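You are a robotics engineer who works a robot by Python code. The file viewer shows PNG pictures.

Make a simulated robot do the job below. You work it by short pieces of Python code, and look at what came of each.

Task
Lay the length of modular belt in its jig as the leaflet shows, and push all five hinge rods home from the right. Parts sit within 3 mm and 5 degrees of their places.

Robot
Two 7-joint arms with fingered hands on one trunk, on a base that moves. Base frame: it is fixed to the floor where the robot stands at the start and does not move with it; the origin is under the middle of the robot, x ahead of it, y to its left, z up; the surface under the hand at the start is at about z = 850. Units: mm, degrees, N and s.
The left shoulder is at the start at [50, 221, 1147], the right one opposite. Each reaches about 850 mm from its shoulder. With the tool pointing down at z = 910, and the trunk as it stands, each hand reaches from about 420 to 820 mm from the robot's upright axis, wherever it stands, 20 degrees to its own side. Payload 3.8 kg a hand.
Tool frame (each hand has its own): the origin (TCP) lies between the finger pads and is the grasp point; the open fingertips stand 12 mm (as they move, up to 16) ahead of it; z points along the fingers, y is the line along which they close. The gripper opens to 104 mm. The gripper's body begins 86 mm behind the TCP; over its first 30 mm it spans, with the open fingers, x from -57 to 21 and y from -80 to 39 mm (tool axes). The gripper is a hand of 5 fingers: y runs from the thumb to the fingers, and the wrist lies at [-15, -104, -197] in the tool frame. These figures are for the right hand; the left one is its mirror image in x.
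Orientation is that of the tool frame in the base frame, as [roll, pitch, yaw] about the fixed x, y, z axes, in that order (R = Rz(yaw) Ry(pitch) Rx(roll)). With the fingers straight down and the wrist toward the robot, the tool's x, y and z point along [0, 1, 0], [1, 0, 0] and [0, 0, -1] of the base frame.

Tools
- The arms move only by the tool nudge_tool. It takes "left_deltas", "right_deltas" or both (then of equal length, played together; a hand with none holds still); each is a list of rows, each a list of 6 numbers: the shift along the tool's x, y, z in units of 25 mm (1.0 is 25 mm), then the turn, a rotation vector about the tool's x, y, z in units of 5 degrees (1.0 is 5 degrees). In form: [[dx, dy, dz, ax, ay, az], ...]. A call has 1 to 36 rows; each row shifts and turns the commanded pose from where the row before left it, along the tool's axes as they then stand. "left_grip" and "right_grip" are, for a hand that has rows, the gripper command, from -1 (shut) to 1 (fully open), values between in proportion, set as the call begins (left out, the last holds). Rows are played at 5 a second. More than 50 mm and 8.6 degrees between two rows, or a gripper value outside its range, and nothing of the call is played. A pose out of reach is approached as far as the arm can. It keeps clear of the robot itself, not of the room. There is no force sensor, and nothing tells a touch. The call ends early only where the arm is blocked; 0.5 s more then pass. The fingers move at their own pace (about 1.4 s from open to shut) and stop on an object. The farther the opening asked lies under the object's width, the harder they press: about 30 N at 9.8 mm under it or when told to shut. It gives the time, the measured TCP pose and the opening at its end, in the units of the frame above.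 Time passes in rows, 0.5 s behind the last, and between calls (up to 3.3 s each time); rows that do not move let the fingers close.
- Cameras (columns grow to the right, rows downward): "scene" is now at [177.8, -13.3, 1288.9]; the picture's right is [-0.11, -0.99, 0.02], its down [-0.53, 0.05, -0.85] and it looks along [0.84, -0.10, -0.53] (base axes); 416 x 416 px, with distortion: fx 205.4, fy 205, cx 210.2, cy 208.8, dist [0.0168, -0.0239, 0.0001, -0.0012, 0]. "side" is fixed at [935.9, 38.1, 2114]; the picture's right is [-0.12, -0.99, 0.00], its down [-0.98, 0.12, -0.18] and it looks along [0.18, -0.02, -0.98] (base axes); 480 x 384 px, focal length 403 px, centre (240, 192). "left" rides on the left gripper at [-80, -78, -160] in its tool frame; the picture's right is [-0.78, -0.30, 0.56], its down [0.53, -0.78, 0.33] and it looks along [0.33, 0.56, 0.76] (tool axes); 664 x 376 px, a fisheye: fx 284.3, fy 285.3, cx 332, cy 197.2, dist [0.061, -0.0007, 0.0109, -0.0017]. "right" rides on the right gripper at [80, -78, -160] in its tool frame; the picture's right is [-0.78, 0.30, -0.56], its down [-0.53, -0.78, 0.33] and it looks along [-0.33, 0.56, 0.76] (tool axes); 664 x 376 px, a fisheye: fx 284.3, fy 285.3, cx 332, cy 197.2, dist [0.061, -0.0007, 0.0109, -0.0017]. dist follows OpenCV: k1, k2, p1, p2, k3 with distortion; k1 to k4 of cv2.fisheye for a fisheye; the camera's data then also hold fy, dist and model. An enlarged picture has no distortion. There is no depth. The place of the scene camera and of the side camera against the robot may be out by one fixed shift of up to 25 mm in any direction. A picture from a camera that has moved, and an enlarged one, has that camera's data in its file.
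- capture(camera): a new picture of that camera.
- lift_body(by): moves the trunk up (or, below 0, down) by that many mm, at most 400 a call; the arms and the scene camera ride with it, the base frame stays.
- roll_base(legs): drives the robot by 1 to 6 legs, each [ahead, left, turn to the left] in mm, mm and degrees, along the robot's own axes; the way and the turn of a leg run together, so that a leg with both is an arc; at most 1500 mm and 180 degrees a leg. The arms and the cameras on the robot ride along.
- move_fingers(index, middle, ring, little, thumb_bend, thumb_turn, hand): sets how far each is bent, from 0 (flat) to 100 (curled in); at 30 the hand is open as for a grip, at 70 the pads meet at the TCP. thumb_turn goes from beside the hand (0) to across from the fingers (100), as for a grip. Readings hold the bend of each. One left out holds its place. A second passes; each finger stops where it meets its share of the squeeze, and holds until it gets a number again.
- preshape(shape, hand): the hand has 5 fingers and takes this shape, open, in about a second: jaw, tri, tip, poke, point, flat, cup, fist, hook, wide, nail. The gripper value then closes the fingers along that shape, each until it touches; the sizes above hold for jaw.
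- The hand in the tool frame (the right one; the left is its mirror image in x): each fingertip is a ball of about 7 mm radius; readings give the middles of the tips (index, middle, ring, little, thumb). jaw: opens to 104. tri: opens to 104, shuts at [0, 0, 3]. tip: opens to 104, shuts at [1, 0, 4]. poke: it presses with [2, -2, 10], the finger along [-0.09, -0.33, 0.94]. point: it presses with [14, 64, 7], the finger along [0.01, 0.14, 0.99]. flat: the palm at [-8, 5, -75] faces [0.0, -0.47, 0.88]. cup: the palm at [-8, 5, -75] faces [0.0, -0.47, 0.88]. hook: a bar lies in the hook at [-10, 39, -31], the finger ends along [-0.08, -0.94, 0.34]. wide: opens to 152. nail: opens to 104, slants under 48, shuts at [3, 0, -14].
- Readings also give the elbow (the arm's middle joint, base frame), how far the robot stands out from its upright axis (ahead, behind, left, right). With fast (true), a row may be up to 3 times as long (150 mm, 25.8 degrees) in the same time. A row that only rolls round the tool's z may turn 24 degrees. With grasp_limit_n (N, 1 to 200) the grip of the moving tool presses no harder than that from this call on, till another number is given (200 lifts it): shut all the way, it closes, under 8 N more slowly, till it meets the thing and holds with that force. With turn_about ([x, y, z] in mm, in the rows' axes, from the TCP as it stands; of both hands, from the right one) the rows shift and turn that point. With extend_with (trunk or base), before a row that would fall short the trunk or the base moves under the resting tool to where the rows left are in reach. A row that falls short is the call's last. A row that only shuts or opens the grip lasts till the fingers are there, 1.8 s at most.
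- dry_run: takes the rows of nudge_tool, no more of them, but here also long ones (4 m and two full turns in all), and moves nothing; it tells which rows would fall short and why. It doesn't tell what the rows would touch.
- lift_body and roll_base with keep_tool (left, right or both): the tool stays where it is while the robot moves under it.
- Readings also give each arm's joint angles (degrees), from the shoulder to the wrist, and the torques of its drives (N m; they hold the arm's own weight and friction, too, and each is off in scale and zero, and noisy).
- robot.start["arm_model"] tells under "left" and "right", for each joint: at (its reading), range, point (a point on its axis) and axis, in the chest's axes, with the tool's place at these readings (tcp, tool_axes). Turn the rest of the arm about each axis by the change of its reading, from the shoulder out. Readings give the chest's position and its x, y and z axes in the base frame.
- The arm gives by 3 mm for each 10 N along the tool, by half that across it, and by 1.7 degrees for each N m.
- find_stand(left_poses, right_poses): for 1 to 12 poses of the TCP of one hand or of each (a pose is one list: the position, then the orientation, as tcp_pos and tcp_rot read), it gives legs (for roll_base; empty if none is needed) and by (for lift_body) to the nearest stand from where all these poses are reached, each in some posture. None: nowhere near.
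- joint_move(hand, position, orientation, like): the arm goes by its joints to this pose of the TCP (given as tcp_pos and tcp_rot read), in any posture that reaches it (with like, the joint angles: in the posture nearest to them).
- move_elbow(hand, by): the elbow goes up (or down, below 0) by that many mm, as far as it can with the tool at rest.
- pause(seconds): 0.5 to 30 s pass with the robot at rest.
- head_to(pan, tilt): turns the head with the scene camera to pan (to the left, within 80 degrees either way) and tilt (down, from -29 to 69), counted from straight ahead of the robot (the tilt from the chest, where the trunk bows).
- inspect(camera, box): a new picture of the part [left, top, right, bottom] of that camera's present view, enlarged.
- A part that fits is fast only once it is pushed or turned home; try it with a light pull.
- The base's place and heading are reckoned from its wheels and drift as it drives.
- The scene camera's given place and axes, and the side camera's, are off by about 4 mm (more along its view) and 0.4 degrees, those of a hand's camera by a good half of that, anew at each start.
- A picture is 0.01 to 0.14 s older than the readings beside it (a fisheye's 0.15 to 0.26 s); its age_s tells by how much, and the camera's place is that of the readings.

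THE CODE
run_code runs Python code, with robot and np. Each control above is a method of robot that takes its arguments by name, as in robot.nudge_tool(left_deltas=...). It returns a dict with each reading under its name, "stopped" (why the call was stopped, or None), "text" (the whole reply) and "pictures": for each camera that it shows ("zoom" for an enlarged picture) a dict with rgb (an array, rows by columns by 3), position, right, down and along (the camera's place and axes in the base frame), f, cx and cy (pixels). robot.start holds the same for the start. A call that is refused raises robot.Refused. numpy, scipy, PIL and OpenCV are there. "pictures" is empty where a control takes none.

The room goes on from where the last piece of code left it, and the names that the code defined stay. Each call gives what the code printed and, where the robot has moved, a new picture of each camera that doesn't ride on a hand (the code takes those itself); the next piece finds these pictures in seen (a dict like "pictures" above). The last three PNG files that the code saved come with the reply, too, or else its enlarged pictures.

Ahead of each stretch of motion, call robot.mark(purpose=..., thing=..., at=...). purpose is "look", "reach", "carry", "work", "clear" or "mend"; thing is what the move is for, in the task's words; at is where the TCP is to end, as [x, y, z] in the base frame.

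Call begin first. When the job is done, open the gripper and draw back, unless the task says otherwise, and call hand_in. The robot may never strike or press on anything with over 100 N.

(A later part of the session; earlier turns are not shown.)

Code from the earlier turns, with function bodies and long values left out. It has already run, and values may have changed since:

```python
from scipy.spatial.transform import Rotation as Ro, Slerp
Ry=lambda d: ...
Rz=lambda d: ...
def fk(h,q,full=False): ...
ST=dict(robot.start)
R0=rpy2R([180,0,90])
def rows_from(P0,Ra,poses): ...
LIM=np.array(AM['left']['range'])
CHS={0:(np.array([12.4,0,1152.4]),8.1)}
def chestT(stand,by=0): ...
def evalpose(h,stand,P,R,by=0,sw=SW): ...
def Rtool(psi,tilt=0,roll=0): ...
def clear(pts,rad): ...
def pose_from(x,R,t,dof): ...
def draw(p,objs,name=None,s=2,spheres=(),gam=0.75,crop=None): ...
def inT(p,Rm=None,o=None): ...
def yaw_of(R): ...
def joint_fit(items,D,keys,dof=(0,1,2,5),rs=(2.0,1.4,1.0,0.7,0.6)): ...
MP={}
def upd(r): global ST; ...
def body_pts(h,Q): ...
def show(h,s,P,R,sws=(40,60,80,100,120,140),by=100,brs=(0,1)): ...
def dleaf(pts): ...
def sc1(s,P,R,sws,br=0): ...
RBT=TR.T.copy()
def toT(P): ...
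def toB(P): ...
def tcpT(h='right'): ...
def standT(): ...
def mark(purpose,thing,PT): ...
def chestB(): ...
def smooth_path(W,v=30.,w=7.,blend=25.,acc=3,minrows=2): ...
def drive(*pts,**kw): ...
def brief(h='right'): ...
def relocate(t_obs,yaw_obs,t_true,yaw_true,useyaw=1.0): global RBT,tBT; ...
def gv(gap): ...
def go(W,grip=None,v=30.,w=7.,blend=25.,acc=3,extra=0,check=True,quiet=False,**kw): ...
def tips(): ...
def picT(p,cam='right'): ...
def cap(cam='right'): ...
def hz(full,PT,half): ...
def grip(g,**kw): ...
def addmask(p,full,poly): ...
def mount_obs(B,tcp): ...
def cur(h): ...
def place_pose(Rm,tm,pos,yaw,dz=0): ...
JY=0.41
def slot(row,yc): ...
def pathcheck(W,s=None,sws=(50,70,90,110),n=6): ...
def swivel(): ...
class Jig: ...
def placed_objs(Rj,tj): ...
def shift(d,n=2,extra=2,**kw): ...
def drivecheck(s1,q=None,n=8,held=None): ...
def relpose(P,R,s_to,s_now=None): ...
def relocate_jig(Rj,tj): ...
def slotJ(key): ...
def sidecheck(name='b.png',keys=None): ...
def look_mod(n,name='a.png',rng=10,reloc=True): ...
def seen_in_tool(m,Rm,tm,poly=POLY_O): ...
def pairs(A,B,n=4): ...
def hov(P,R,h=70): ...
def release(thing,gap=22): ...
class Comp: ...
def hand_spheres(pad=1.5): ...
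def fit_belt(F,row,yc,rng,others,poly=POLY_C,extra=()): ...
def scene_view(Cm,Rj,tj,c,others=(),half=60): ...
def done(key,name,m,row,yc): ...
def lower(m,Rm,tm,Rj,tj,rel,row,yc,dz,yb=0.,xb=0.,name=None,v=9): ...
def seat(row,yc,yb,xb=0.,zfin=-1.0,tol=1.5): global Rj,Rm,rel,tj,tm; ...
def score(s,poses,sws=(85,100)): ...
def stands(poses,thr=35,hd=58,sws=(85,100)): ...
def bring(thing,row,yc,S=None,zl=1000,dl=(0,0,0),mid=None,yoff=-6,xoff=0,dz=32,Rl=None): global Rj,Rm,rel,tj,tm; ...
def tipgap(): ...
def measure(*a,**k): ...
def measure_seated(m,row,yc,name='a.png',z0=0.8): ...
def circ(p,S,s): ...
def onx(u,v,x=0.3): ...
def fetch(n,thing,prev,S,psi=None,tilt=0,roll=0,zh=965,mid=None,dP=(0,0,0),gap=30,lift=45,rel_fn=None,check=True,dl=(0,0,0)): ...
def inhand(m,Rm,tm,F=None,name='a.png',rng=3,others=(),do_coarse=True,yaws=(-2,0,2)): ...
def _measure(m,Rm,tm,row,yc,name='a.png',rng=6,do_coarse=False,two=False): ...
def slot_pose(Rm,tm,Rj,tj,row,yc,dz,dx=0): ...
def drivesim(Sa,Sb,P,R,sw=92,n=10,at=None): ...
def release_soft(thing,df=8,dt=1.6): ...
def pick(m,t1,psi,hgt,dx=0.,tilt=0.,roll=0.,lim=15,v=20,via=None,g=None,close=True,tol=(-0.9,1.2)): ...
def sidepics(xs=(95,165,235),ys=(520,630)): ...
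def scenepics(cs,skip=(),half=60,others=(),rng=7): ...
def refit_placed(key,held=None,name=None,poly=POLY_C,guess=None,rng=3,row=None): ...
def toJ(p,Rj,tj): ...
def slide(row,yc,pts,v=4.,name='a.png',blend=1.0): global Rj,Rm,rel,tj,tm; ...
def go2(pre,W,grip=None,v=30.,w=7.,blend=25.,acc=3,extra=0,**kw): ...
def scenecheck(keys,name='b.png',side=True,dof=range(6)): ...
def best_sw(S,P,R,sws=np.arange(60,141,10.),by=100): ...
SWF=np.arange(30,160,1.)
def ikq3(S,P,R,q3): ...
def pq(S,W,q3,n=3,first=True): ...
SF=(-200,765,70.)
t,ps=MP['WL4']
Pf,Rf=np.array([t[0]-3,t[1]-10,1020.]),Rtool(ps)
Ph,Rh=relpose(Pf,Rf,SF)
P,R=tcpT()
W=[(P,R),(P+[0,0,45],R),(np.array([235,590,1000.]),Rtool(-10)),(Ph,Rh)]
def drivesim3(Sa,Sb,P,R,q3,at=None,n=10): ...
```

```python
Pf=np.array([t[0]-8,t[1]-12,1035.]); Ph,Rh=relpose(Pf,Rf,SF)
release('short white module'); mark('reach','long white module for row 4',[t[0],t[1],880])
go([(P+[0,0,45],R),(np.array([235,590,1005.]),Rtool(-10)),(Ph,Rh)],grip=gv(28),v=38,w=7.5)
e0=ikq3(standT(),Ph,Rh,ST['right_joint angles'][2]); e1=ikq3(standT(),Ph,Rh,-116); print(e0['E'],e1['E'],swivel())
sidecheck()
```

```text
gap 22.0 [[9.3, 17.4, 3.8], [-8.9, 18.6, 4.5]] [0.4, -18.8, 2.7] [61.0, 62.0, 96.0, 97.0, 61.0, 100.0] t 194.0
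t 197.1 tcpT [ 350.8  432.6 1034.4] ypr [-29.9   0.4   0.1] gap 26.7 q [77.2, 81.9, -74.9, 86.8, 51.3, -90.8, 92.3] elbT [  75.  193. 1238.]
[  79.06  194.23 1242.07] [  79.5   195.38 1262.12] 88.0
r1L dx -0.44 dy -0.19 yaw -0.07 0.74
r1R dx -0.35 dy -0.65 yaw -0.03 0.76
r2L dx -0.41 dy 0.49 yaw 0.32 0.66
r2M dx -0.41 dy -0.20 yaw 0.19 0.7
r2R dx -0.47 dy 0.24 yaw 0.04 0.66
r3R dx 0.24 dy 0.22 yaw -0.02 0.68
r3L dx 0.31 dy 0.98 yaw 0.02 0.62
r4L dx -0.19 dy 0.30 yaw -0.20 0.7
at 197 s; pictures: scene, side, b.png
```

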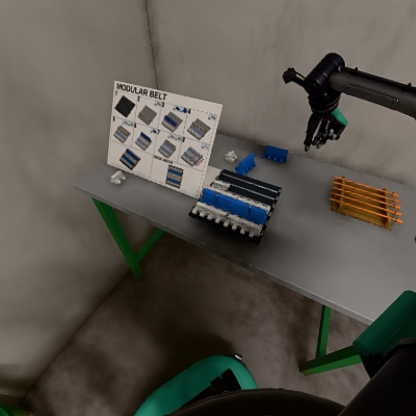

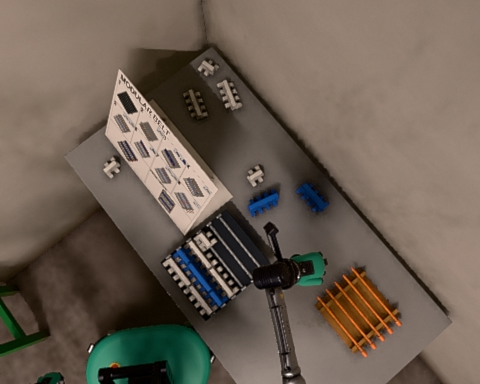

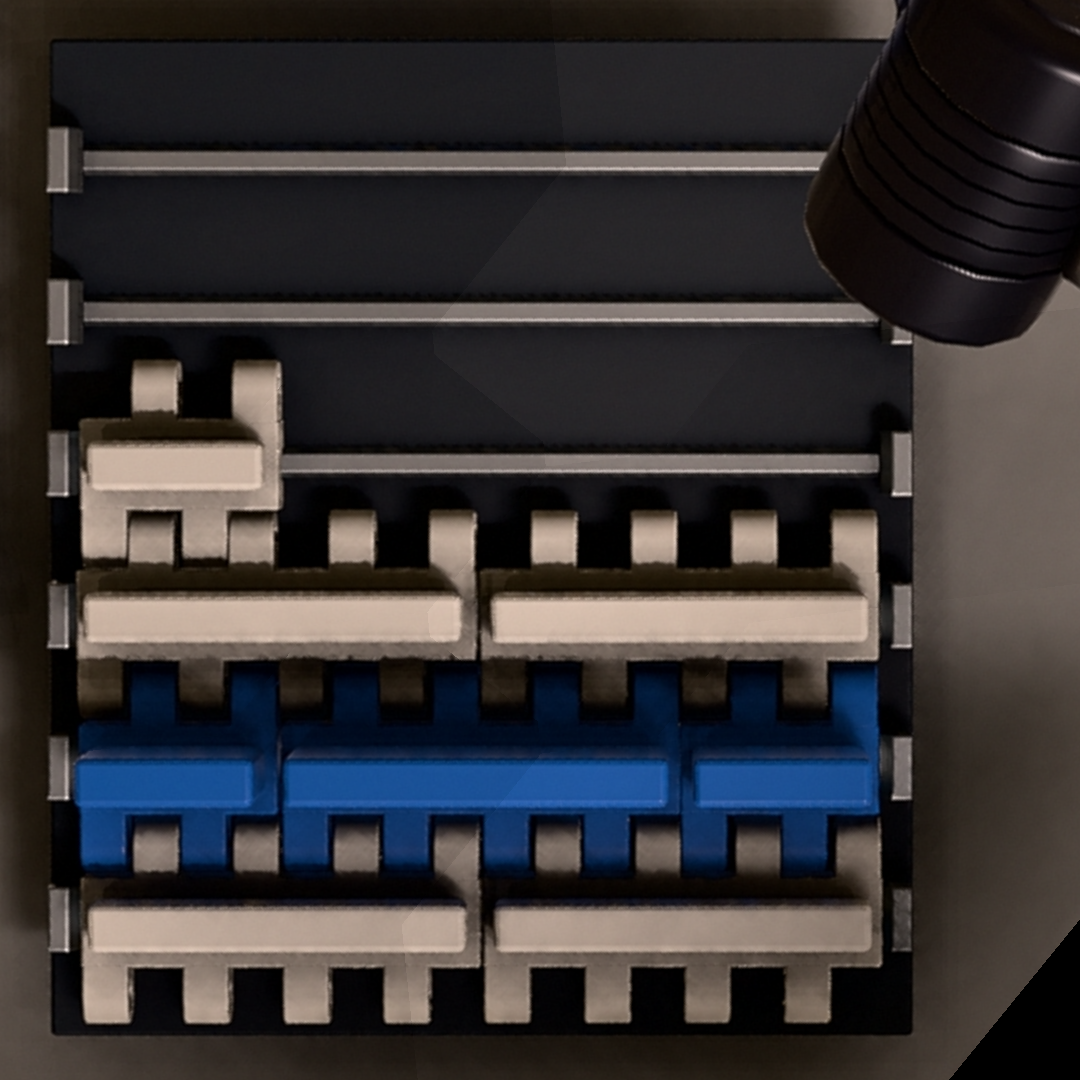

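```python
r=upd(robot.move_elbow(hand='right',by=20)); brief()
def arcleg(s0,s1):
    th=s1[2]-s0[2]; k=1/np.sinc(np.radians(th)/2/np.pi); d=Rz(-s0[2]-th/2)@[s1[0]-s0[0],s1[1]-s0[1],0]*k; return [float(d[0]),float(d[1]),float(th)]
def clear_path(Ss,q=None,n=6):
    q=np.array(ST['right_joint angles']) if q is None else q
    pts,rad,E,W=body_pts('right',q[None]); Pq,Rq=fk('right',q); ex=[Pq+Rq@np.array(v,float) for v in ((0,0,0),(0,45,-25),(-35,30,-35),(0,-30,-30),(45,0,15),(-45,0,15))]
    pts=np.r_[pts[0],ex]; rad=np.r_[rad,18,18,20,16,28,28]; dz=toT(ST['chest position'])-chestT(standT(),100)[0]; out=[]
    for a,b in zip(Ss[:-1],Ss[1:]):
        a=np.array(a,float); lg=arcleg(a,b)
        for f in np.linspace(0,1,n+1):
            th=lg[2]*f; d=Rz(a[2]+th/2)@[lg[0]*f,lg[1]*f,0]*np.sinc(np.radians(th)/2/np.pi)
            cp,cr=chestT(a+[d[0],d[1],th],100); c=clear(pts@cr.T+cp+dz,rad); out.append((round(c[0]),round(c[1])))
    print('clearance (leaflet, wall)',out); return min(min(o) for o in out)
s0=standT(); Sm=(-262,650,s0[2]); SF=(-203,765,70.)
c=clear_path([s0,Sm,SF]); legs=[arcleg(s0,Sm),arcleg(Sm,SF)]; print(legs)
assert c>25 and ST['right_joint angles'][2]<-100
r=upd(robot.roll_base(legs=legs)); print(np.round(standT(),1),r['text'][:300]); upd(robot.pause(seconds=0.5)); brief()
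m,t1,y1,info=look_mod('WL4',rng=14)
```

```text
t 198.3 tcpT [ 350.1  432.8 1035.8] ypr [-30.    0.3   0.2] gap 26.7 q [96.6, 81.8, -97.3, 86.5, 54.2, -88.6, 94.2] elbT [  78.  193. 1253.]
clearance (leaflet, wall) [(155, 218), (124, 195), (105, 172), (74, 149), (51, 126), (53, 103), (63, 80), (63, 80), (67, 70), (70, 62), (74, 55), (76, 50), (75, 46), (65, 44)]
[[300.53241639575504, 22.71342451726011, 0.0], [129.44240238886735, -2.9649286711119256, 11.695285957259934]]
Traceback (most recent call last):
  File "code127", line 17, in <module>
    assert c>25 and ST['right_joint angles'][2]<-100
           ^^^^^^^^^^^^^^^^^^^^^^^^^^^^^^^^^^^^^^^^^
AssertionError
at 198 s; pictures: scene, side
```

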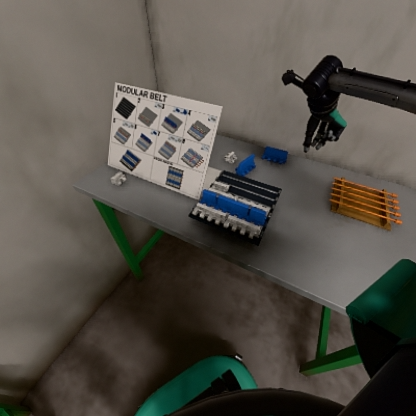

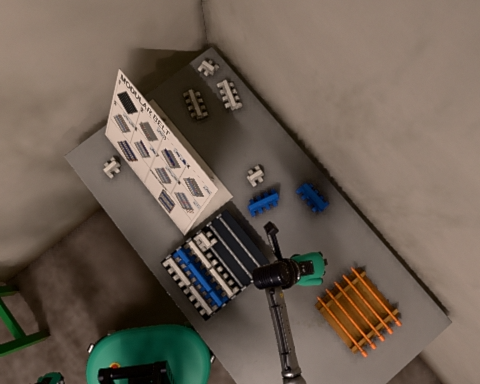

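```python
r=upd(robot.roll_base(legs=legs)); print(np.round(standT(),1),r['text'][:200]); upd(robot.pause(seconds=0.5)); brief()
m,t1,y1,info=look_mod('WL4',rng=14)
P,R=tcpT(); rows=rows_from(P,R,smooth_path([(P,R),(np.array([t1[0],t1[1],960.]),Rtool(y1)),(np.array([t1[0],t1[1],880.]),Rtool(y1))],25,7))
print(robot.dry_run(right_deltas=rows)['text']); print(np.round(standT(),1))
```

```text
[-197.2  770.6   69.3] time_s: 202.3
left_tcp_pos: [932.6, 809.2, 464.8]
left_tcp_rot: [-138.8, -5.8, 98.2]
left_finger_gap: 25.8
left_shape: jaw
left_bend: [60.0, 60.0, 60.0, 60.0, 60.0, 100.0]
left_fingertips: [[-6.0, 19.
t 202.8 tcpT [ 530.5  968.  1035.6] ypr [-18.5   0.1   0.4] gap 26.7 q [96.5, 82.0, -97.2, 86.9, 53.9, -88.7, 94.4] elbT [ 313.  678. 1254.]
WL4 offset [ 0.81  3.78 -0.18] yaw 0.06 {'n': 432, 'used': 430, 'med': 0.118, 'inl': 0.81}
every row is in reach
right fingertips at the last pose, as now bent (base frame): [[1507.0, -19.0, 876.0], [1490.0, -23.0, 876.0], [1468.0, 1.0, 935.0], [1456.0, -1.0, 942.0], [1489.0, 21.0, 877.0]]
[-198.1  767.3   69.3]
at 203 s; pictures: scene, side, a.png
```

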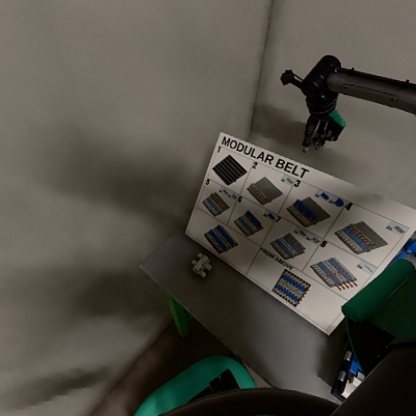

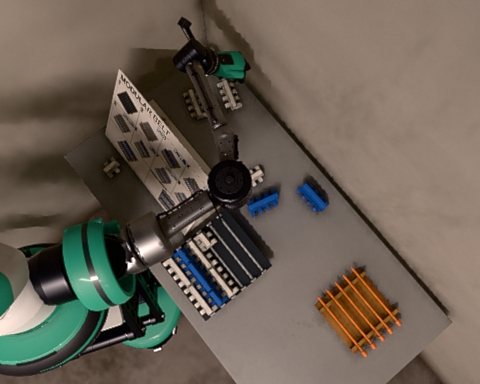

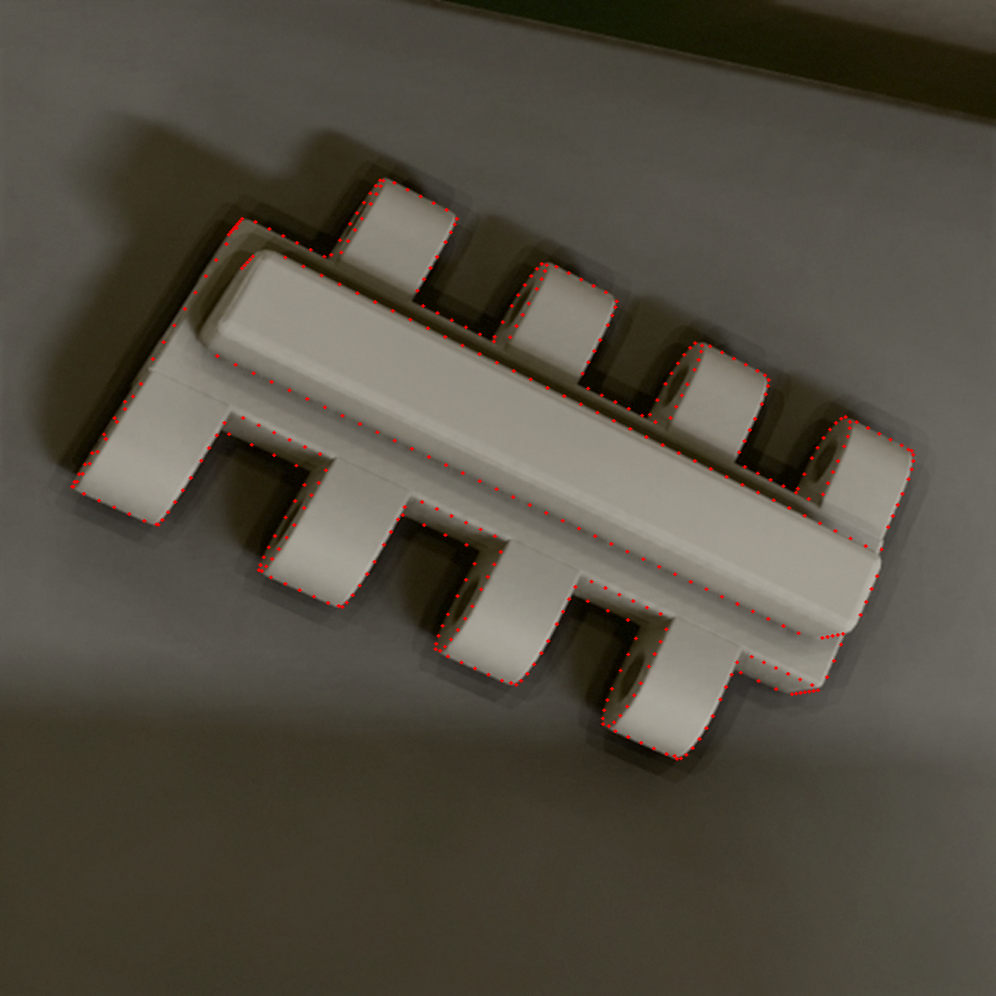

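```python
def clear_now():
    q=np.array(ST['right_joint angles']); pts,rad,E,W=body_pts('right',q[None]); cp=toT(ST['chest position']); cr=RBT@np.array(ST['chest axes']).T
    X=pts[0]@cr.T+cp; d=dleaf(X)-rad; c=clear(X,rad); print('now: leaflet %.0f (pt %d) wall %.0f swivel %.0f'%(c[0],d.argmin(),c[1],swivel())); return c[0]
go([(np.array([t1[0]-1,t1[1]-2,990.]),Rtool(y1)),(np.array([t1[0],t1[1],948.]),Rtool(y1))],v=30)
clear_now(); q3=ST['right_joint angles'][2]
for q3_ in (q3,q3+10,-112): pq(standT(),[([t1[0],t1[1],948],Rtool(y1)),([t1[0],t1[1],879],Rtool(y1))],q3_,n=1)
```

```text
t 204.4 tcpT [534.8 979.4 947.9] ypr [-18.2   0.2   0.2] gap 26.7 q [86.4, 75.9, -100.0, 79.5, 53.6, -77.6, 100.8] elbT [ 310.  705. 1236.]
now: leaflet 46 (pt 4) wall 52 swivel 100
   [535. 980. 948.]  -18 [  87.   76. -102.   80.   54.  -77.  101.] sw 100 jm 38 leaf 48 wall 52 E [ 311.  706. 1238.]
   [535. 980. 879.]  -18 [  77.   71. -100.   74.   52.  -70.  105.] sw 105 jm 45 leaf 26 wall 52 E [ 309.  726. 1215.]
   [535. 980. 948.]  -18 [ 79.  76. -91.  80.  51. -79. 100.] sw 97 jm 36 leaf 41 wall 52 E [ 310.  704. 1229.]
   [535. 980. 879.]  -18 [ 69.  72. -89.  74.  49. -72. 104.] sw 101 jm 43 leaf 16 wall 52 E [ 307.  721. 1205.]
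   [535. 980. 948.]  -18 [  95.   76. -112.   80.   56.  -76.  102.] sw 103 jm 35 leaf 48 wall 52 E [ 311.  709. 1247.]
   [535. 980. 879.]  -18 [  86.   71. -112.   74.   56.  -68.  107.] sw 110 jm 35 leaf 39 wall 52 E [ 310.  732. 1228.]
at 204 s; pictures: scene, side
```

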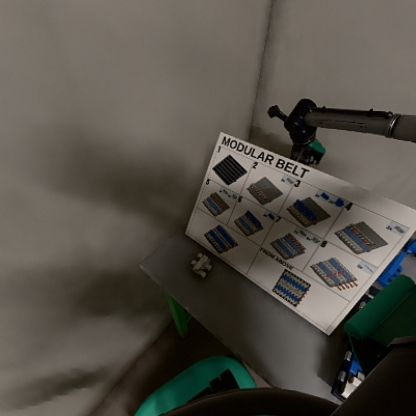

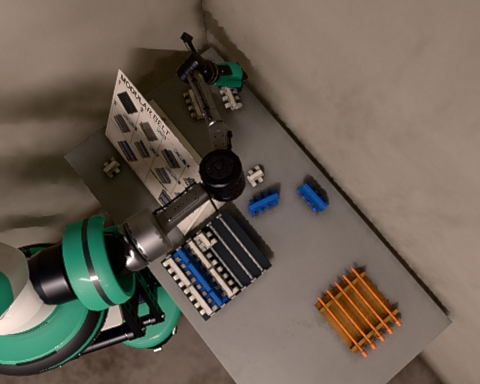

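```python
r=upd(robot.move_elbow(hand='right',by=18)); brief(); clear_now()
m,t1,y1,info=look_mod('WL4',rng=4,name=None)
Rm,tm=pick(m,t1,y1,26.3,v=18); clear_now()
Rm,tm,p=inhand(m,Rm,tm)
```

```text
t 205.3 tcpT [534.3 981.1 948.1] ypr [-18.2  -0.   -0.3] gap 26.7 q [99.7, 74.6, -116.7, 79.4, 57.3, -75.5, 102.3] elbT [ 311.  710. 1250.]
now: leaflet 48 (pt 12) wall 53 swivel 104
WL4 offset [-0.58  1.61  0.86] yaw 0.04 {'n': 379, 'used': 375, 'med': 0.121, 'inl': 0.85}
t 207.1 tcpT [535.9 980.3 878.7] ypr [-18.3   0.1   0.4] gap 26.7 q [91.5, 69.2, -119.9, 72.9, 58.5, -65.7, 108.1] elbT [ 308.  734. 1235.]
grasp error (across, along, up) [-0.   0.1  0.5] kinematic -0.3 yaw -0.1 {'n': 226, 'used': 222, 'med': 0.117, 'inl': 0.85}
gap 8.2 [[8.1, 10.1, 3.4], [-9.2, 11.3, 4.8]] [0.3, -11.8, 2.7] [67.0, 68.0, 97.0, 97.0, 66.0, 100.0] t 208.4
now: leaflet 43 (pt 10) wall 49 swivel 114
in hand: t [ 0.18 -1.81 27.27] rot(world-ish ypr) [ 0.32  0.3  -0.24] {'n': 252, 'used': 248, 'med': 0.135, 'inl': 0.88}
at 208 s; pictures: scene, side, a.png
```

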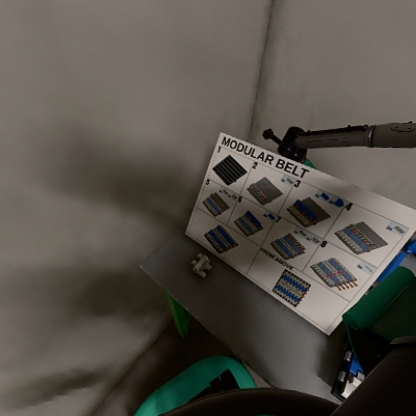

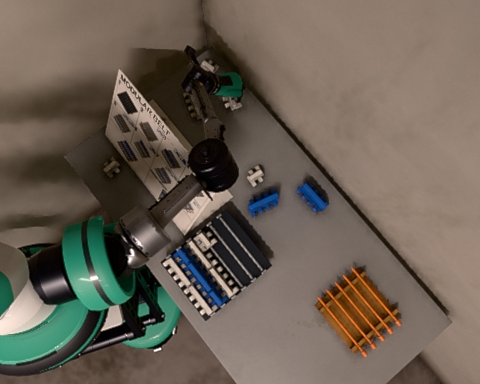

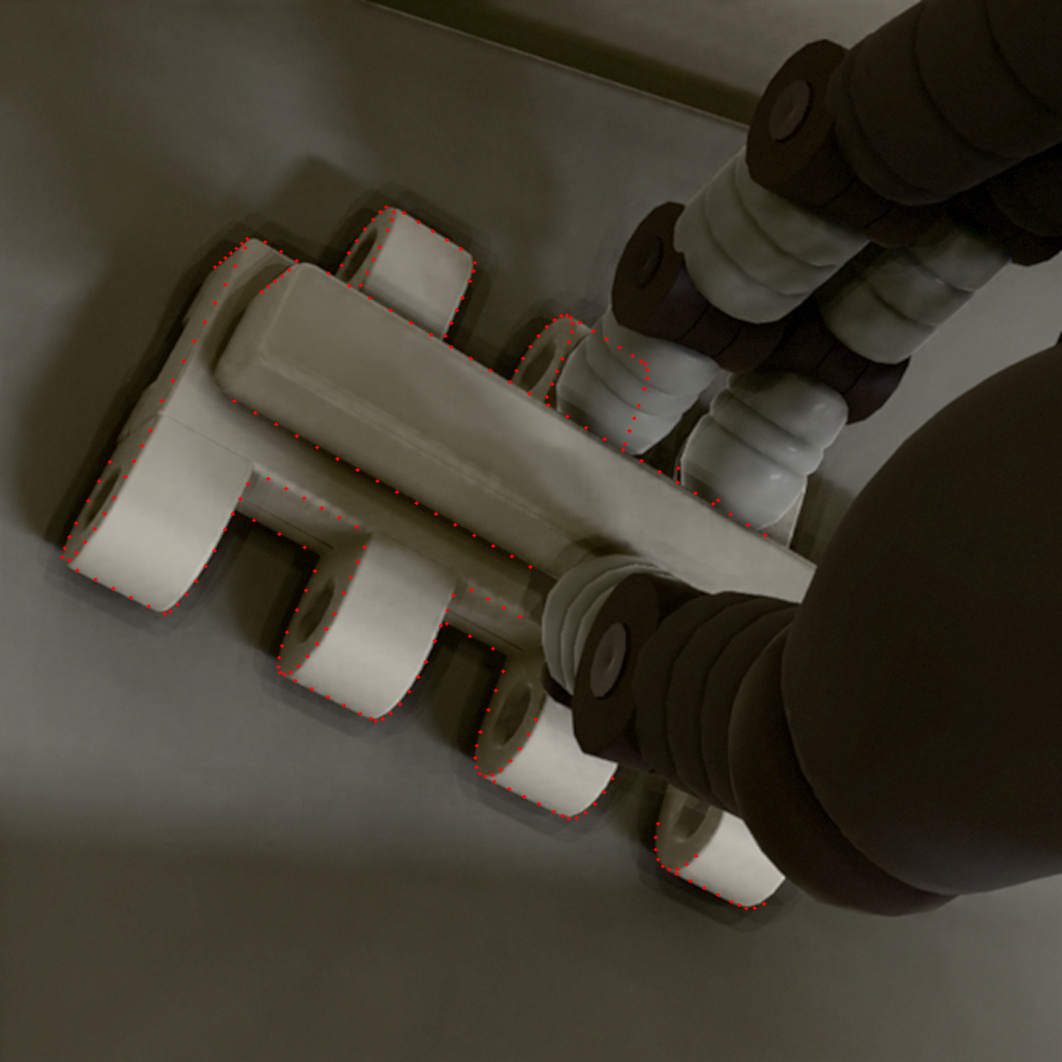

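```python
def sc3(S,poses,q3):
    o=[]
    for P_,R_ in poses:
        e=ikq3(S,P_,R_,q3)
        if e is None or abs(e['q'][2]-q3)>12: return -99
        q=e['q']; jm=np.minimum(q-LIM[:,0],LIM[:,1]-q)[[3,4,5,6]].min(); o.append(min(jm*2.5,e['dl']+5,e['dw']+10,(q[3]-22)*1.5,e['ds'],(88-q[1])*5))
    return min(o)
def stands3(poses,q3=-112,thr=30,hds=(58,),xs=range(-205,-480,-35),ys=range(280,800,40)):
    return [(x,y,hd,round(s_)) for hd in hds for x in xs for y in ys if np.hypot(x+706,min(0,y-805))>400 for s_ in [sc3((x,y,hd),poses,q3)] if s_>=thr]
t4,p4=MP['WS4']; tw,pw=MP['WS1']
A=stands3(hov(slot(4,0)+[0,0,27],Rtool(0),40),hds=(50,58,65)); print('r4M',A)
B=stands3(hov([t4[0],t4[1],879],Rtool(p4+180),70),hds=(50,58,65)); print('WS4',B)
C=stands3(hov(slot(4,-75)+[0,0,27],Rtool(0),40),hds=(50,58,65)); print('r4R',C)
```

```text
r4M [(-205, 280, 50, 53), (-205, 320, 50, 48), (-205, 360, 50, 42), (-205, 400, 50, 33), (-240, 280, 50, 59), (-240, 320, 50, 54), (-240, 360, 50, 49), (-240, 400, 50, 40), (-275, 280, 50, 66), (-275, 320, 50, 61), (-275, 360, 50, 57), (-275, 400, 50, 48), (-275, 440, 50, 31), (-310, 280, 50, 73), (-310, 320, 50, 69), (-310, 360, 50, 66), (-310, 400, 50, 59), (-310, 440, 50, 42), (-345, 280, 50, 81), (-345, 320, 50, 77), (-345, 360, 50, 76), (-345, 400, 50, 71), (-345, 440, 50, 54), (-345, 480, 50, 40), (-380, 280, 50, 91), (-380, 320, 50, 87), (-380, 360, 50, 85), (-380, 400, 50, 83), (-380, 440, 50, 68), (-380, 480, 50, 48), (-415, 280, 50, 82), (-415, 320, 50, 96), (-415, 360, 50, 93), (-415, 400, 50, 93), (-415, 440, 50, 84), (-415, 480, 50, 51), (-450, 280, 50, 70), (-450, 320, 50, 85), (-450, 360, 50, 98), (-450, 400, 50, 102), (-450, 440, 50, 98), (-450, 480, 50, 57), (-205, 280, 58, 45), (-205, 320, 58, 40), (-205, 360, 58, 35), (-240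, 280, 58, 52), (-240, 320, 58, 47), (-240, 360, 58, 43), (-275, 280, 58, 59), (-275, 320, 58, 55), (-275, 360, 58, 51), (-275, 400, 58, 32), (-310, 280, 58, 67), (-310, 320, 58, 63), (-310, 360, 58, 60), (-310, 400, 58, 42), (-345, 280, 58, 75), (-345, 320, 58, 71), (-345, 360, 58, 69), (-345, 400, 58, 54), (-380, 280, 58, 83), (-380, 320, 58, 80), (-380, 360, 58, 78), (-380, 400, 58, 64), (-415, 280, 58, 92), (-415, 320, 58, 90), (-415, 360, 58, 88), (-415, 400, 58, 64), (-450, 280, 58, 86), (-450, 320, 58, 98), (-450, 360, 58, 97), (-450, 400, 58, 67), (-205, 280, 65, 39), (-205, 320, 65, 34), (-240, 280, 65, 46), (-240, 320, 65, 41), (-275, 280, 65, 52), (-275, 320, 65, 48), (-275, 360, 65, 36), (-310, 280, 65, 60), (-310, 320, 65, 56), (-310, 360, 65, 46), (-345, 280, 65, 68), (-345, 320, 65, 66), (-345, 360, 65, 53), (-380, 280, 65, 78), (-380, 320, 65, 75), (-380, 360, 65, 46), (-415, 280, 65, 86), (-415, 320, 65, 83), (-415, 360, 65, 42), (-450, 280, 65, 96), (-450, 320, 65, 84), (-450, 360, 65, 44)]
WS4 [(-205, 520, 50, 39), (-205, 560, 50, 39), (-205, 600, 50, 39), (-205, 640, 50, 39), (-205, 680, 50, 38), (-240, 520, 50, 39), (-240, 560, 50, 39), (-240, 600, 50, 39), (-240, 640, 50, 39), (-240, 680, 50, 39), (-240, 720, 50, 39), (-240, 760, 50, 39), (-275, 520, 50, 39), (-275, 560, 50, 39), (-275, 600, 50, 39), (-275, 640, 50, 39), (-275, 680, 50, 39), (-275, 720, 50, 39), (-275, 760, 50, 39), (-310, 520, 50, 31), (-310, 560, 50, 39), (-310, 600, 50, 39), (-310, 640, 50, 39), (-310, 680, 50, 39), (-310, 720, 50, 39), (-345, 560, 50, 39), (-345, 600, 50, 39), (-380, 560, 50, 33), (-205, 480, 58, 39), (-205, 520, 58, 39), (-205, 560, 58, 39), (-205, 600, 58, 39), (-205, 640, 58, 37), (-240, 480, 58, 39), (-240, 520, 58, 39), (-240, 560, 58, 39), (-240, 600, 58,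 39), (-240, 640, 58, 39), (-240, 680, 58, 39), (-240, 720, 58, 39), (-240, 760, 58, 33), (-275, 480, 58, 37), (-275, 520, 58, 39), (-275, 560, 58, 39), (-275, 600, 58, 39), (-275, 640, 58, 39), (-275, 680, 58, 39), (-275, 720, 58, 39), (-275, 760, 58, 39), (-310, 520, 58, 39), (-310, 560, 58, 39), (-310, 600, 58, 39), (-310, 640, 58, 39), (-310, 680, 58, 39), (-310, 720, 58, 39), (-345, 520, 58, 39), (-345, 560, 58, 39), (-345, 600, 58, 39), (-380, 560, 58, 39), (-205, 440, 65, 39), (-205, 480, 65, 39), (-205, 520, 65, 39), (-205, 560, 65, 39), (-205, 600, 65, 38), (-240, 440, 65, 36), (-240, 480, 65, 39), (-240, 520, 65, 39), (-240, 560, 65, 39), (-240, 600, 65, 39), (-240, 640, 65, 39), (-240, 680, 65, 39), (-240, 720, 65, 37), (-275, 480, 65, 39), (-275, 520, 65, 39), (-275, 560, 65, 39), (-275, 600, 65, 39), (-275, 640, 65, 39), (-275, 680, 65, 39), (-275, 720, 65, 39), (-310, 480, 65, 39), (-310, 520, 65, 39), (-310, 560, 65, 39), (-310, 600, 65, 39), (-310, 640, 65, 39), (-310, 680, 65, 39), (-310, 720, 65, 39), (-345, 480, 65, 37), (-345, 520, 65, 39), (-345, 560, 65, 39), (-345, 600, 65, 39), (-380, 520, 65, 39), (-380, 560, 65, 39), (-415, 520, 65, 37)]
r4R [(-205, 280, 50, 44), (-205, 320, 50, 36), (-240, 280, 50, 50), (-240, 320, 50, 42), (-275, 280, 50, 58), (-275, 320, 50, 51), (-275, 360, 50, 33), (-310, 280, 50, 68), (-310, 320, 50, 61), (-310, 360, 50, 44), (-345, 280, 50, 76), (-345, 320, 50, 73), (-345, 360, 50, 56), (-345, 400, 50, 42), (-380, 280, 50, 85), (-380, 320, 50, 83), (-380, 360, 50, 70), (-380, 400, 50, 55), (-415, 280, 50, 95), (-415, 320, 50, 93), (-415, 360, 50, 86), (-415, 400, 50, 56), (-450, 280, 50, 97), (-450, 320, 50, 103), (-450, 360, 50, 102), (-450, 400, 50, 62), (-205, 280, 58, 35), (-240, 280, 58, 43), (-275, 280, 58, 51), (-275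, 320, 58, 35), (-310, 280, 58, 60), (-310, 320, 58, 45), (-345, 280, 58, 69), (-345, 320, 58, 56), (-345, 360, 58, 31), (-380, 280, 58, 79), (-380, 320, 58, 69), (-415, 280, 58, 88), (-415, 320, 58, 69), (-450, 280, 58, 98), (-450, 320, 58, 72), (-450, 360, 58, 31), (-240, 280, 65, 31), (-275, 280, 65, 39), (-310, 280, 65, 48), (-345, 280, 65, 58), (-380, 280, 65, 50), (-415, 280, 65, 49), (-450, 280, 65, 49)]
at 208 s; pictures: none, as the robot has not moved
```

```python
RH=[R0.T@Ry(1.2)]
P,R=tcpT(); mark('carry','long white module for row 4',place_pose(Rm,tm,slot(4,0),JY)[0])
go([(P+[0,0,50],R),(np.array([527,970,1035.]),R)],v=33)
clear_now(); s0=standT(); S2=(-345,420,55.); Sm=(-262,630,55.)
assert clear_path([s0,Sm,S2])>25
r=upd(robot.roll_base(legs=[arcleg(s0,Sm),arcleg(Sm,S2)])); print(np.round(standT(),1)); brief()
Rm=R0.T@Rz(0.3)@Ry(1.2)
Pp,Rp=place_pose(Rm,tm,slot(4,-5)+[3,0,0],JY,30)
W=[(Pp+[35,-15,35],Rp),(Pp,Rp)]; pq(standT(),[tcpT()]+W,ST['right_joint angles'][2],n=2)
go(W,v=38,w=7.5,blend=20,extra=3)
Rm,tm,Rj,tj,rel=measure(m,Rm,tm,4,0,rng=10,do_coarse=True,two=True)
```

```text
t 210.4 tcpT [ 526.4  968.8 1035.4] ypr [-18.3   0.2   0.4] gap 7.7 q [105.8, 81.0, -107.9, 87.0, 55.5, -87.7, 95.6] elbT [ 311.  675. 1259.]
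now: leaflet 73 (pt 4) wall 59 swivel 94
clearance (leaflet, wall) [(73, 36), (83, 37), (82, 41), (79, 46), (75, 54), (70, 65), (66, 77), (66, 77), (63, 91), (74, 105), (94, 119), (120, 133), (150, 146), (173, 160)]
[-347.3  417.6   54.4]
t 213.7 tcpT [ 406.2  430.3 1035.2] ypr [-33.    0.1   0.4] gap 7.7 q [105.8, 80.9, -107.9, 87.0, 55.5, -87.6, 95.6] elbT [ 121.  204. 1260.]
   [ 406.  430. 1035.]  -33 [ 108.   81. -110.   87.   56.  -87.   96.] sw 94 jm 28 leaf 178 wall 183 E [ 122.  205. 1262.]
   [ 314.  493. 1012.]  -16 [ 101.   83. -107.  108.   51.  -87.   99.] sw 94 jm 28 leaf 103 wall 274 E [ 118.  195. 1254.]
   [223. 556. 988.]    0 [  99.   78. -109.  121.   46.  -85.  103.] sw 96 jm 23 leaf 123 wall 366 E [ 127.  219. 1253.]
   [205. 564. 971.]    0 [  96.   75. -109.  122.   45.  -86.  107.] sw 97 jm 22 leaf 117 wall 383 E [ 131.  232. 1249.]
   [188. 571. 953.]    0 [  91.   73. -107.  122.   43.  -87.  111.] sw 97 jm 22 leaf 111 wall 401 E [ 134.  245. 1241.]
t 216.6 tcpT [186.9 571.6 953.3] ypr [ 0.1 -1.1 -0.1] gap 7.2 q [93.6, 72.0, -110.1, 121.5, 43.4, -86.2, 111.9] elbT [ 135.  248. 1245.]
in hand: t [-0.2  -0.96 26.61] rot(world-ish ypr) [2.49 0.77 0.16] {'n': 239, 'used': 228, 'med': 0.11, 'inl': 0.87}
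  two views: moved [ 0.19 -0.2  -0.64] 0.73 {'n': 499, 'used': 490, 'med': 0.123, 'inl': 0.86}
jig [ 0.32 -7.79 -0.23] [0.09 0.17 0.  ] {'n': 3286, 'used': 3098, 'med': 0.154, 'inl': 0.77} 
  module-slot [ 2.94  2.58 30.38] ypr [ 2.51 -0.4  -0.06]
at 217 s; pictures: scene, side, a.png
```

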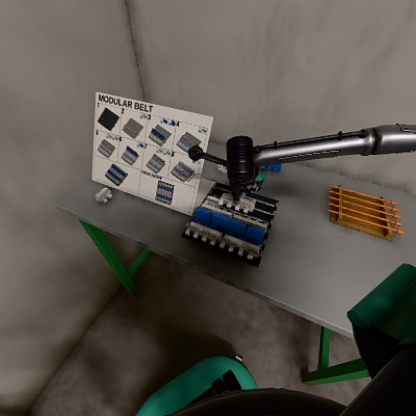

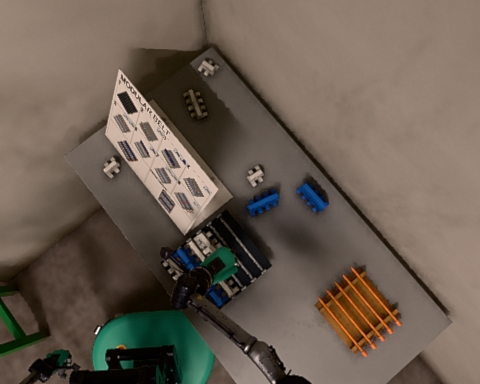

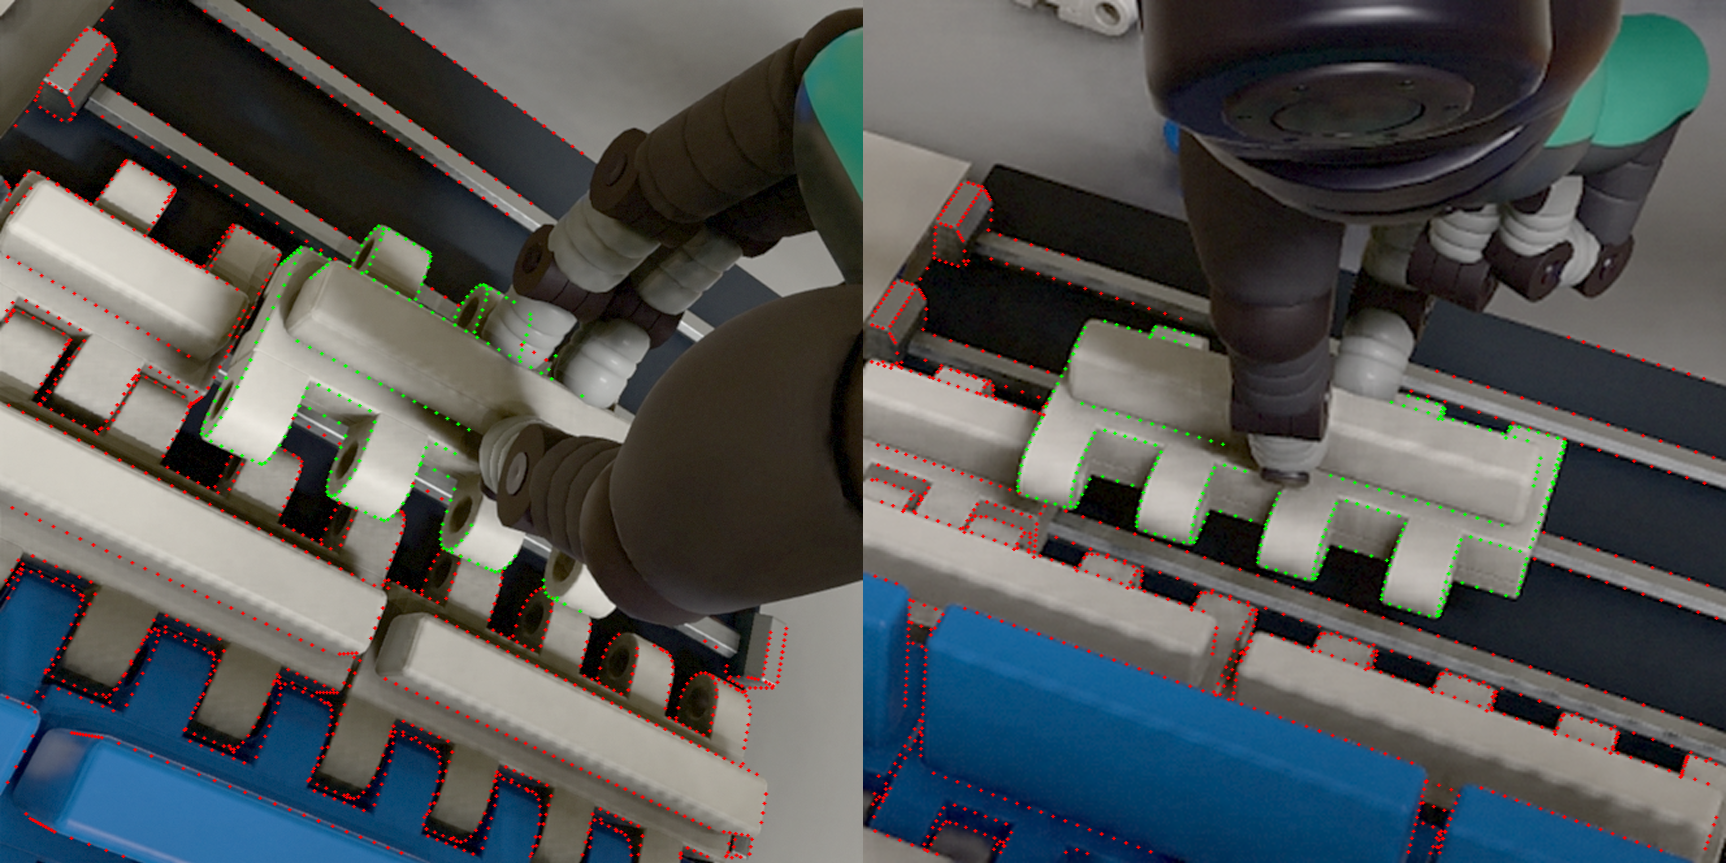

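```python
RH=RH[-1:]
Rm,tm,Rj,tj,rel=lower(m,Rm,tm,Rj,tj,rel,4,0,16,yb=0.25,xb=0.2,name='b.png')
if abs(rel[1]-0.25)<1.2 and abs(rel[0])<2:
    Rm,tm,Rj,tj,rel=lower(m,Rm,tm,Rj,tj,rel,4,0,-0.6,yb=0.3,xb=0.1,name='a.png',v=5)
```

```text
t 218.1 tcpT [184.8 575.9 938.3] ypr [-2.2 -0.9  0. ] gap 7.1 q [94.5, 70.7, -113.5, 120.7, 43.3, -85.9, 115.9] elbT [ 136.  262. 1249.]
in hand: t [ 0.14 -0.83 26.63] rot(world-ish ypr) [1.29 0.66 0.14] {'n': 239, 'used': 225, 'med': 0.112, 'inl': 0.83}
  two views: moved [ 0.14 -0.13 -0.24] 0.73 {'n': 486, 'used': 479, 'med': 0.12, 'inl': 0.83}
jig [ 0.35 -0.59 -1.03] [0.16 0.22 0.05] {'n': 3256, 'used': 3074, 'med': 0.154, 'inl': 0.78} 
  module-slot [ 0.77  0.15 16.49] ypr [-1.04 -0.53 -0.08]
t 220.0 tcpT [185.  576.9 924.2] ypr [-1.4 -0.3  0.3] gap 7.1 q [92.6, 70.2, -114.0, 119.7, 42.1, -83.7, 116.6] elbT [ 135.  263. 1242.]
in hand: t [-0.11 -0.35 27.03] rot(world-ish ypr) [ 1.57  0.33 -0.13] {'n': 201, 'used': 186, 'med': 0.094, 'inl': 0.83}
  two views: moved [-0.16 -0.    0.18] 0.69 {'n': 319, 'used': 312, 'med': 0.121, 'inl': 0.83}
jig [1.66 0.53 0.46] [0.39 0.18 0.11] {'n': 3244, 'used': 3006, 'med': 0.179, 'inl': 0.72} 
  module-slot [-0.38  0.01  0.91] ypr [-0.12  0.3  -0.06]
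at 220 s; pictures: scene, side, b.png, a.png
```

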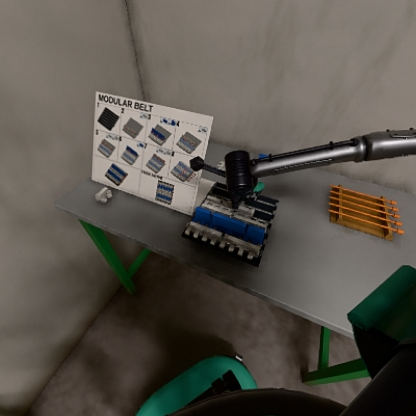

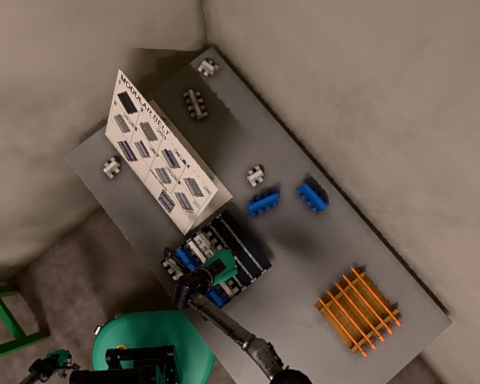

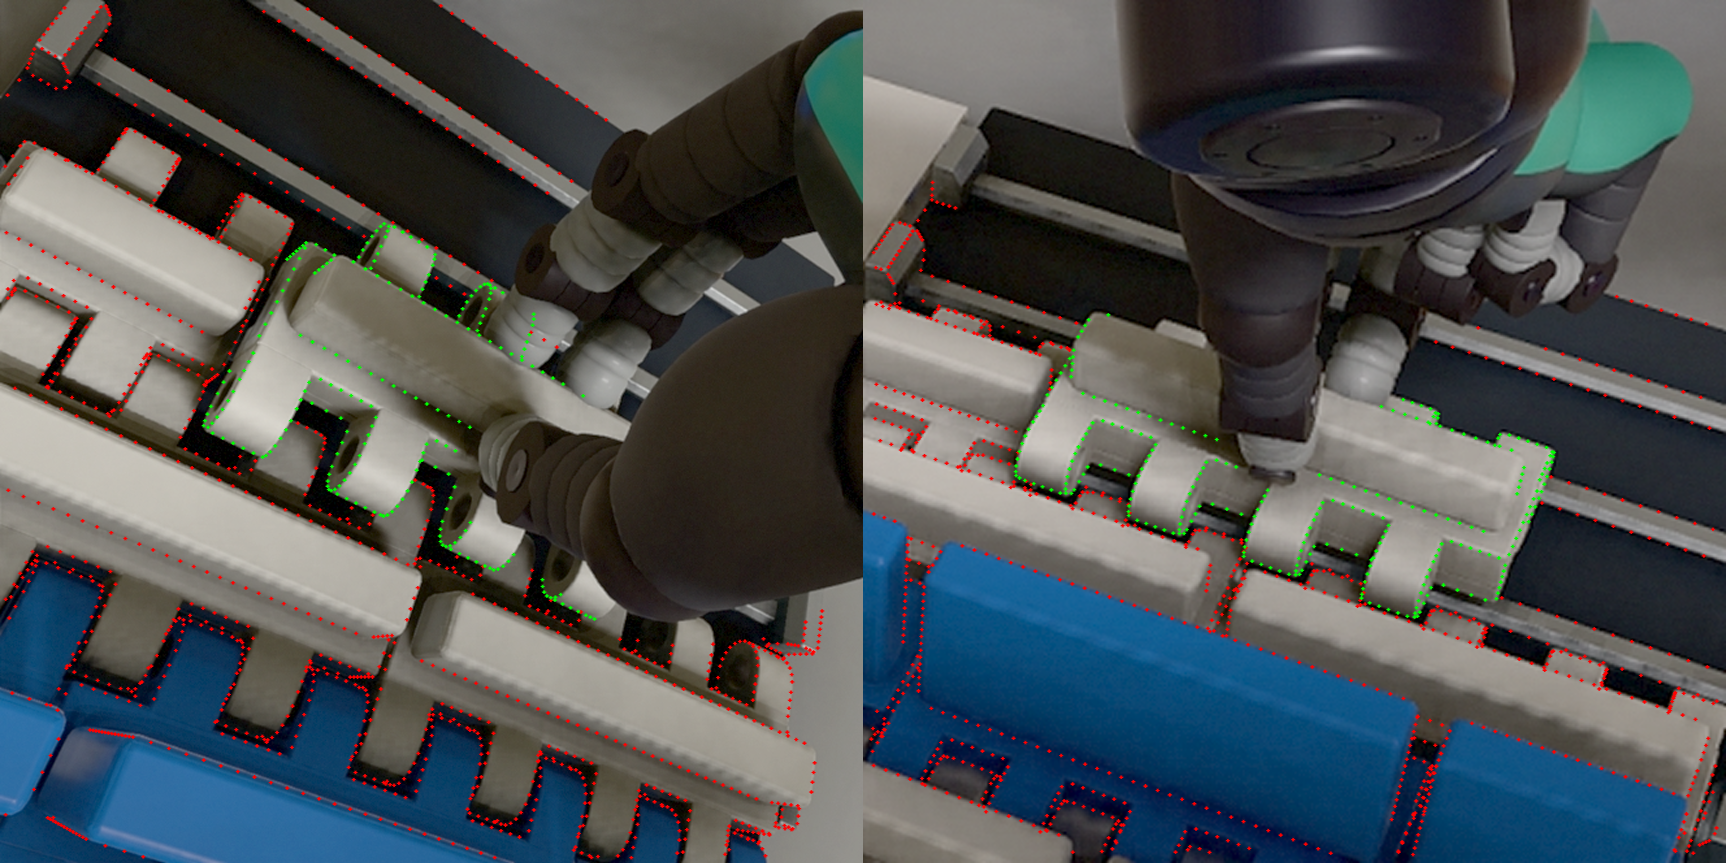

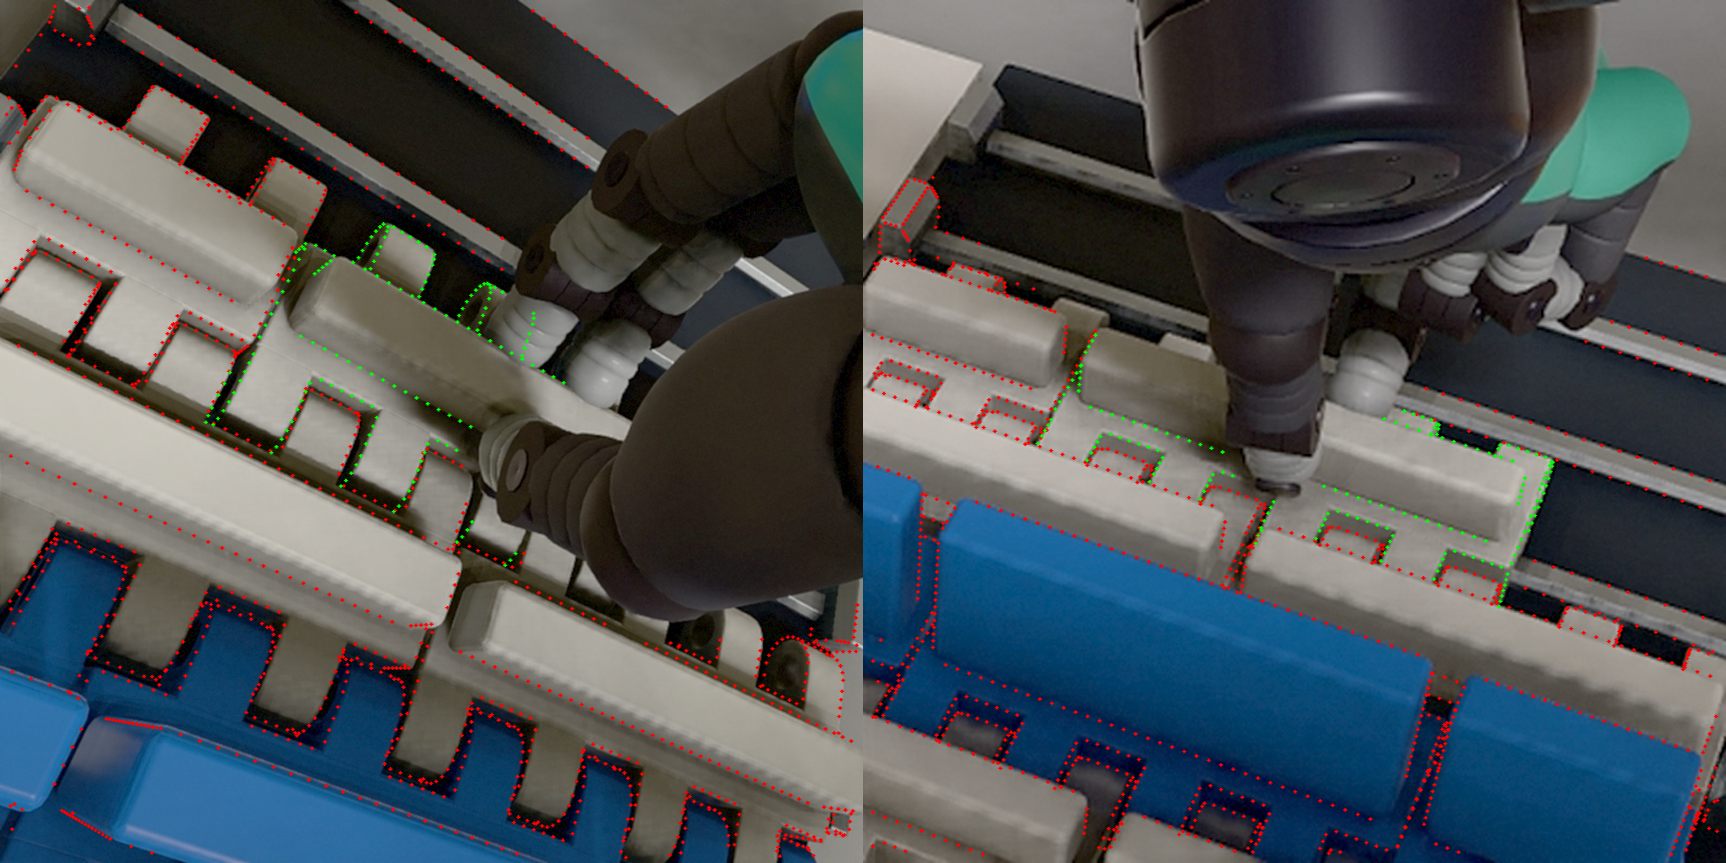

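```python
done('r4M','WL4',m,4,0)
t,ps=MP['WS4']; psi=ps+180; s0=standT(); print(s0); q3=ST['right_joint angles'][2]
for S in ((-310,540,s0[2]),(-330,550,s0[2]),(-300,520,s0[2])): print(S,sc3(S,hov([t[0],t[1],879],Rtool(psi),70),q3))
S1=(-315,540,s0[2]); Pf=np.array([t[0]-8,t[1]-5,950.]); Ph,Rh=relpose(Pf,Rtool(psi),S1); P,R=tcpT()
W=[(P,R),(P+[0,0,55],R),(np.array([125,635,990.]),Rtool(25)),(np.array([65,745,980.]),Rtool(68)),(Ph,Rh)]
pq(s0,W,q3,n=2); pq(S1,[(Pf,Rtool(psi)),([t[0],t[1],879],Rtool(psi))],q3,n=2)
```

```text
(np.float64(-348.7622363007284), np.float64(422.86355376546635), np.float64(54.64887063102091))
(-310, 540, np.float64(54.64887063102091)) 38.821428789310936
(-330, 550, np.float64(54.64887063102091)) 38.82120985636416
(-300, 520, np.float64(54.64887063102091)) 38.82157239470515
   [183. 576. 924.]   -1 [  92.   71. -113.  120.   42.  -84.  116.] sw 100 jm 24 leaf 104 wall 404 E [ 135.  261. 1240.]
   [183. 576. 952.]   -1 [  97.   72. -114.  122.   45.  -86.  114.] sw 99 jm 22 leaf 107 wall 404 E [ 134.  255. 1250.]
   [183. 576. 979.]   -1 [ 102.   73. -114.  124.   48.  -88.  112.] sw 98 jm 20 leaf 112 wall 404 E [ 132.  249. 1258.]
   [154. 606. 985.]   12 [ 102.   71. -113.  126.   47.  -84.  105.] sw 98 jm 18 leaf 98 wall 418 E [ 135.  260. 1261.]
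   [125. 635. 990.]   25 [ 104.   68. -115.  127.   47.  -78.   97.] sw 99 jm 17 leaf 98 wall 416 E [ 137.  274. 1267.]
   [ 95. 690. 985.]   47 [ 104.   62. -115.  123.   48.  -65.   82.] sw 101 jm 21 leaf 89 wall 414 E [ 139.  305. 1271.]
   [ 65. 745. 980.]   68 [ 102.   55. -114.  114.   55.  -51.   62.] sw 103 jm 30 leaf 104 wall 415 E [ 138.  343. 1273.]
   [ 57. 823. 965.]   81 [ 100.   40. -114.   96.   68.  -39.   43.] sw 107 jm 33 leaf 104 wall 379 E [ 123.  414. 1271.]
   [ 49. 901. 950.]   94 [  96.   24. -114.   70.   96.  -33.    8.] sw 111 jm 33 leaf 105 wall 301 E [  85.  487. 1257.]
   [  83. 1018.  950.]   94 [  96.   24. -114.   70.   96.  -33.    8.] sw 111 jm 33 leaf 76 wall 184 E [ 119.  604. 1257.]
   [  87. 1020.  914.]   94 [  91.   23. -114.   66.   96.  -30.    5.] sw 110 jm 33 leaf 55 wall 181 E [ 113.  611. 1234.]
   [  91. 1023.  879.]   94 [  87.   20. -114.   60.   98.  -28.    1.] sw 110 jm 33 leaf 34 wall 179 E [ 104.  619. 1212.]
at 220 s; pictures: none, as the robot has not moved
```

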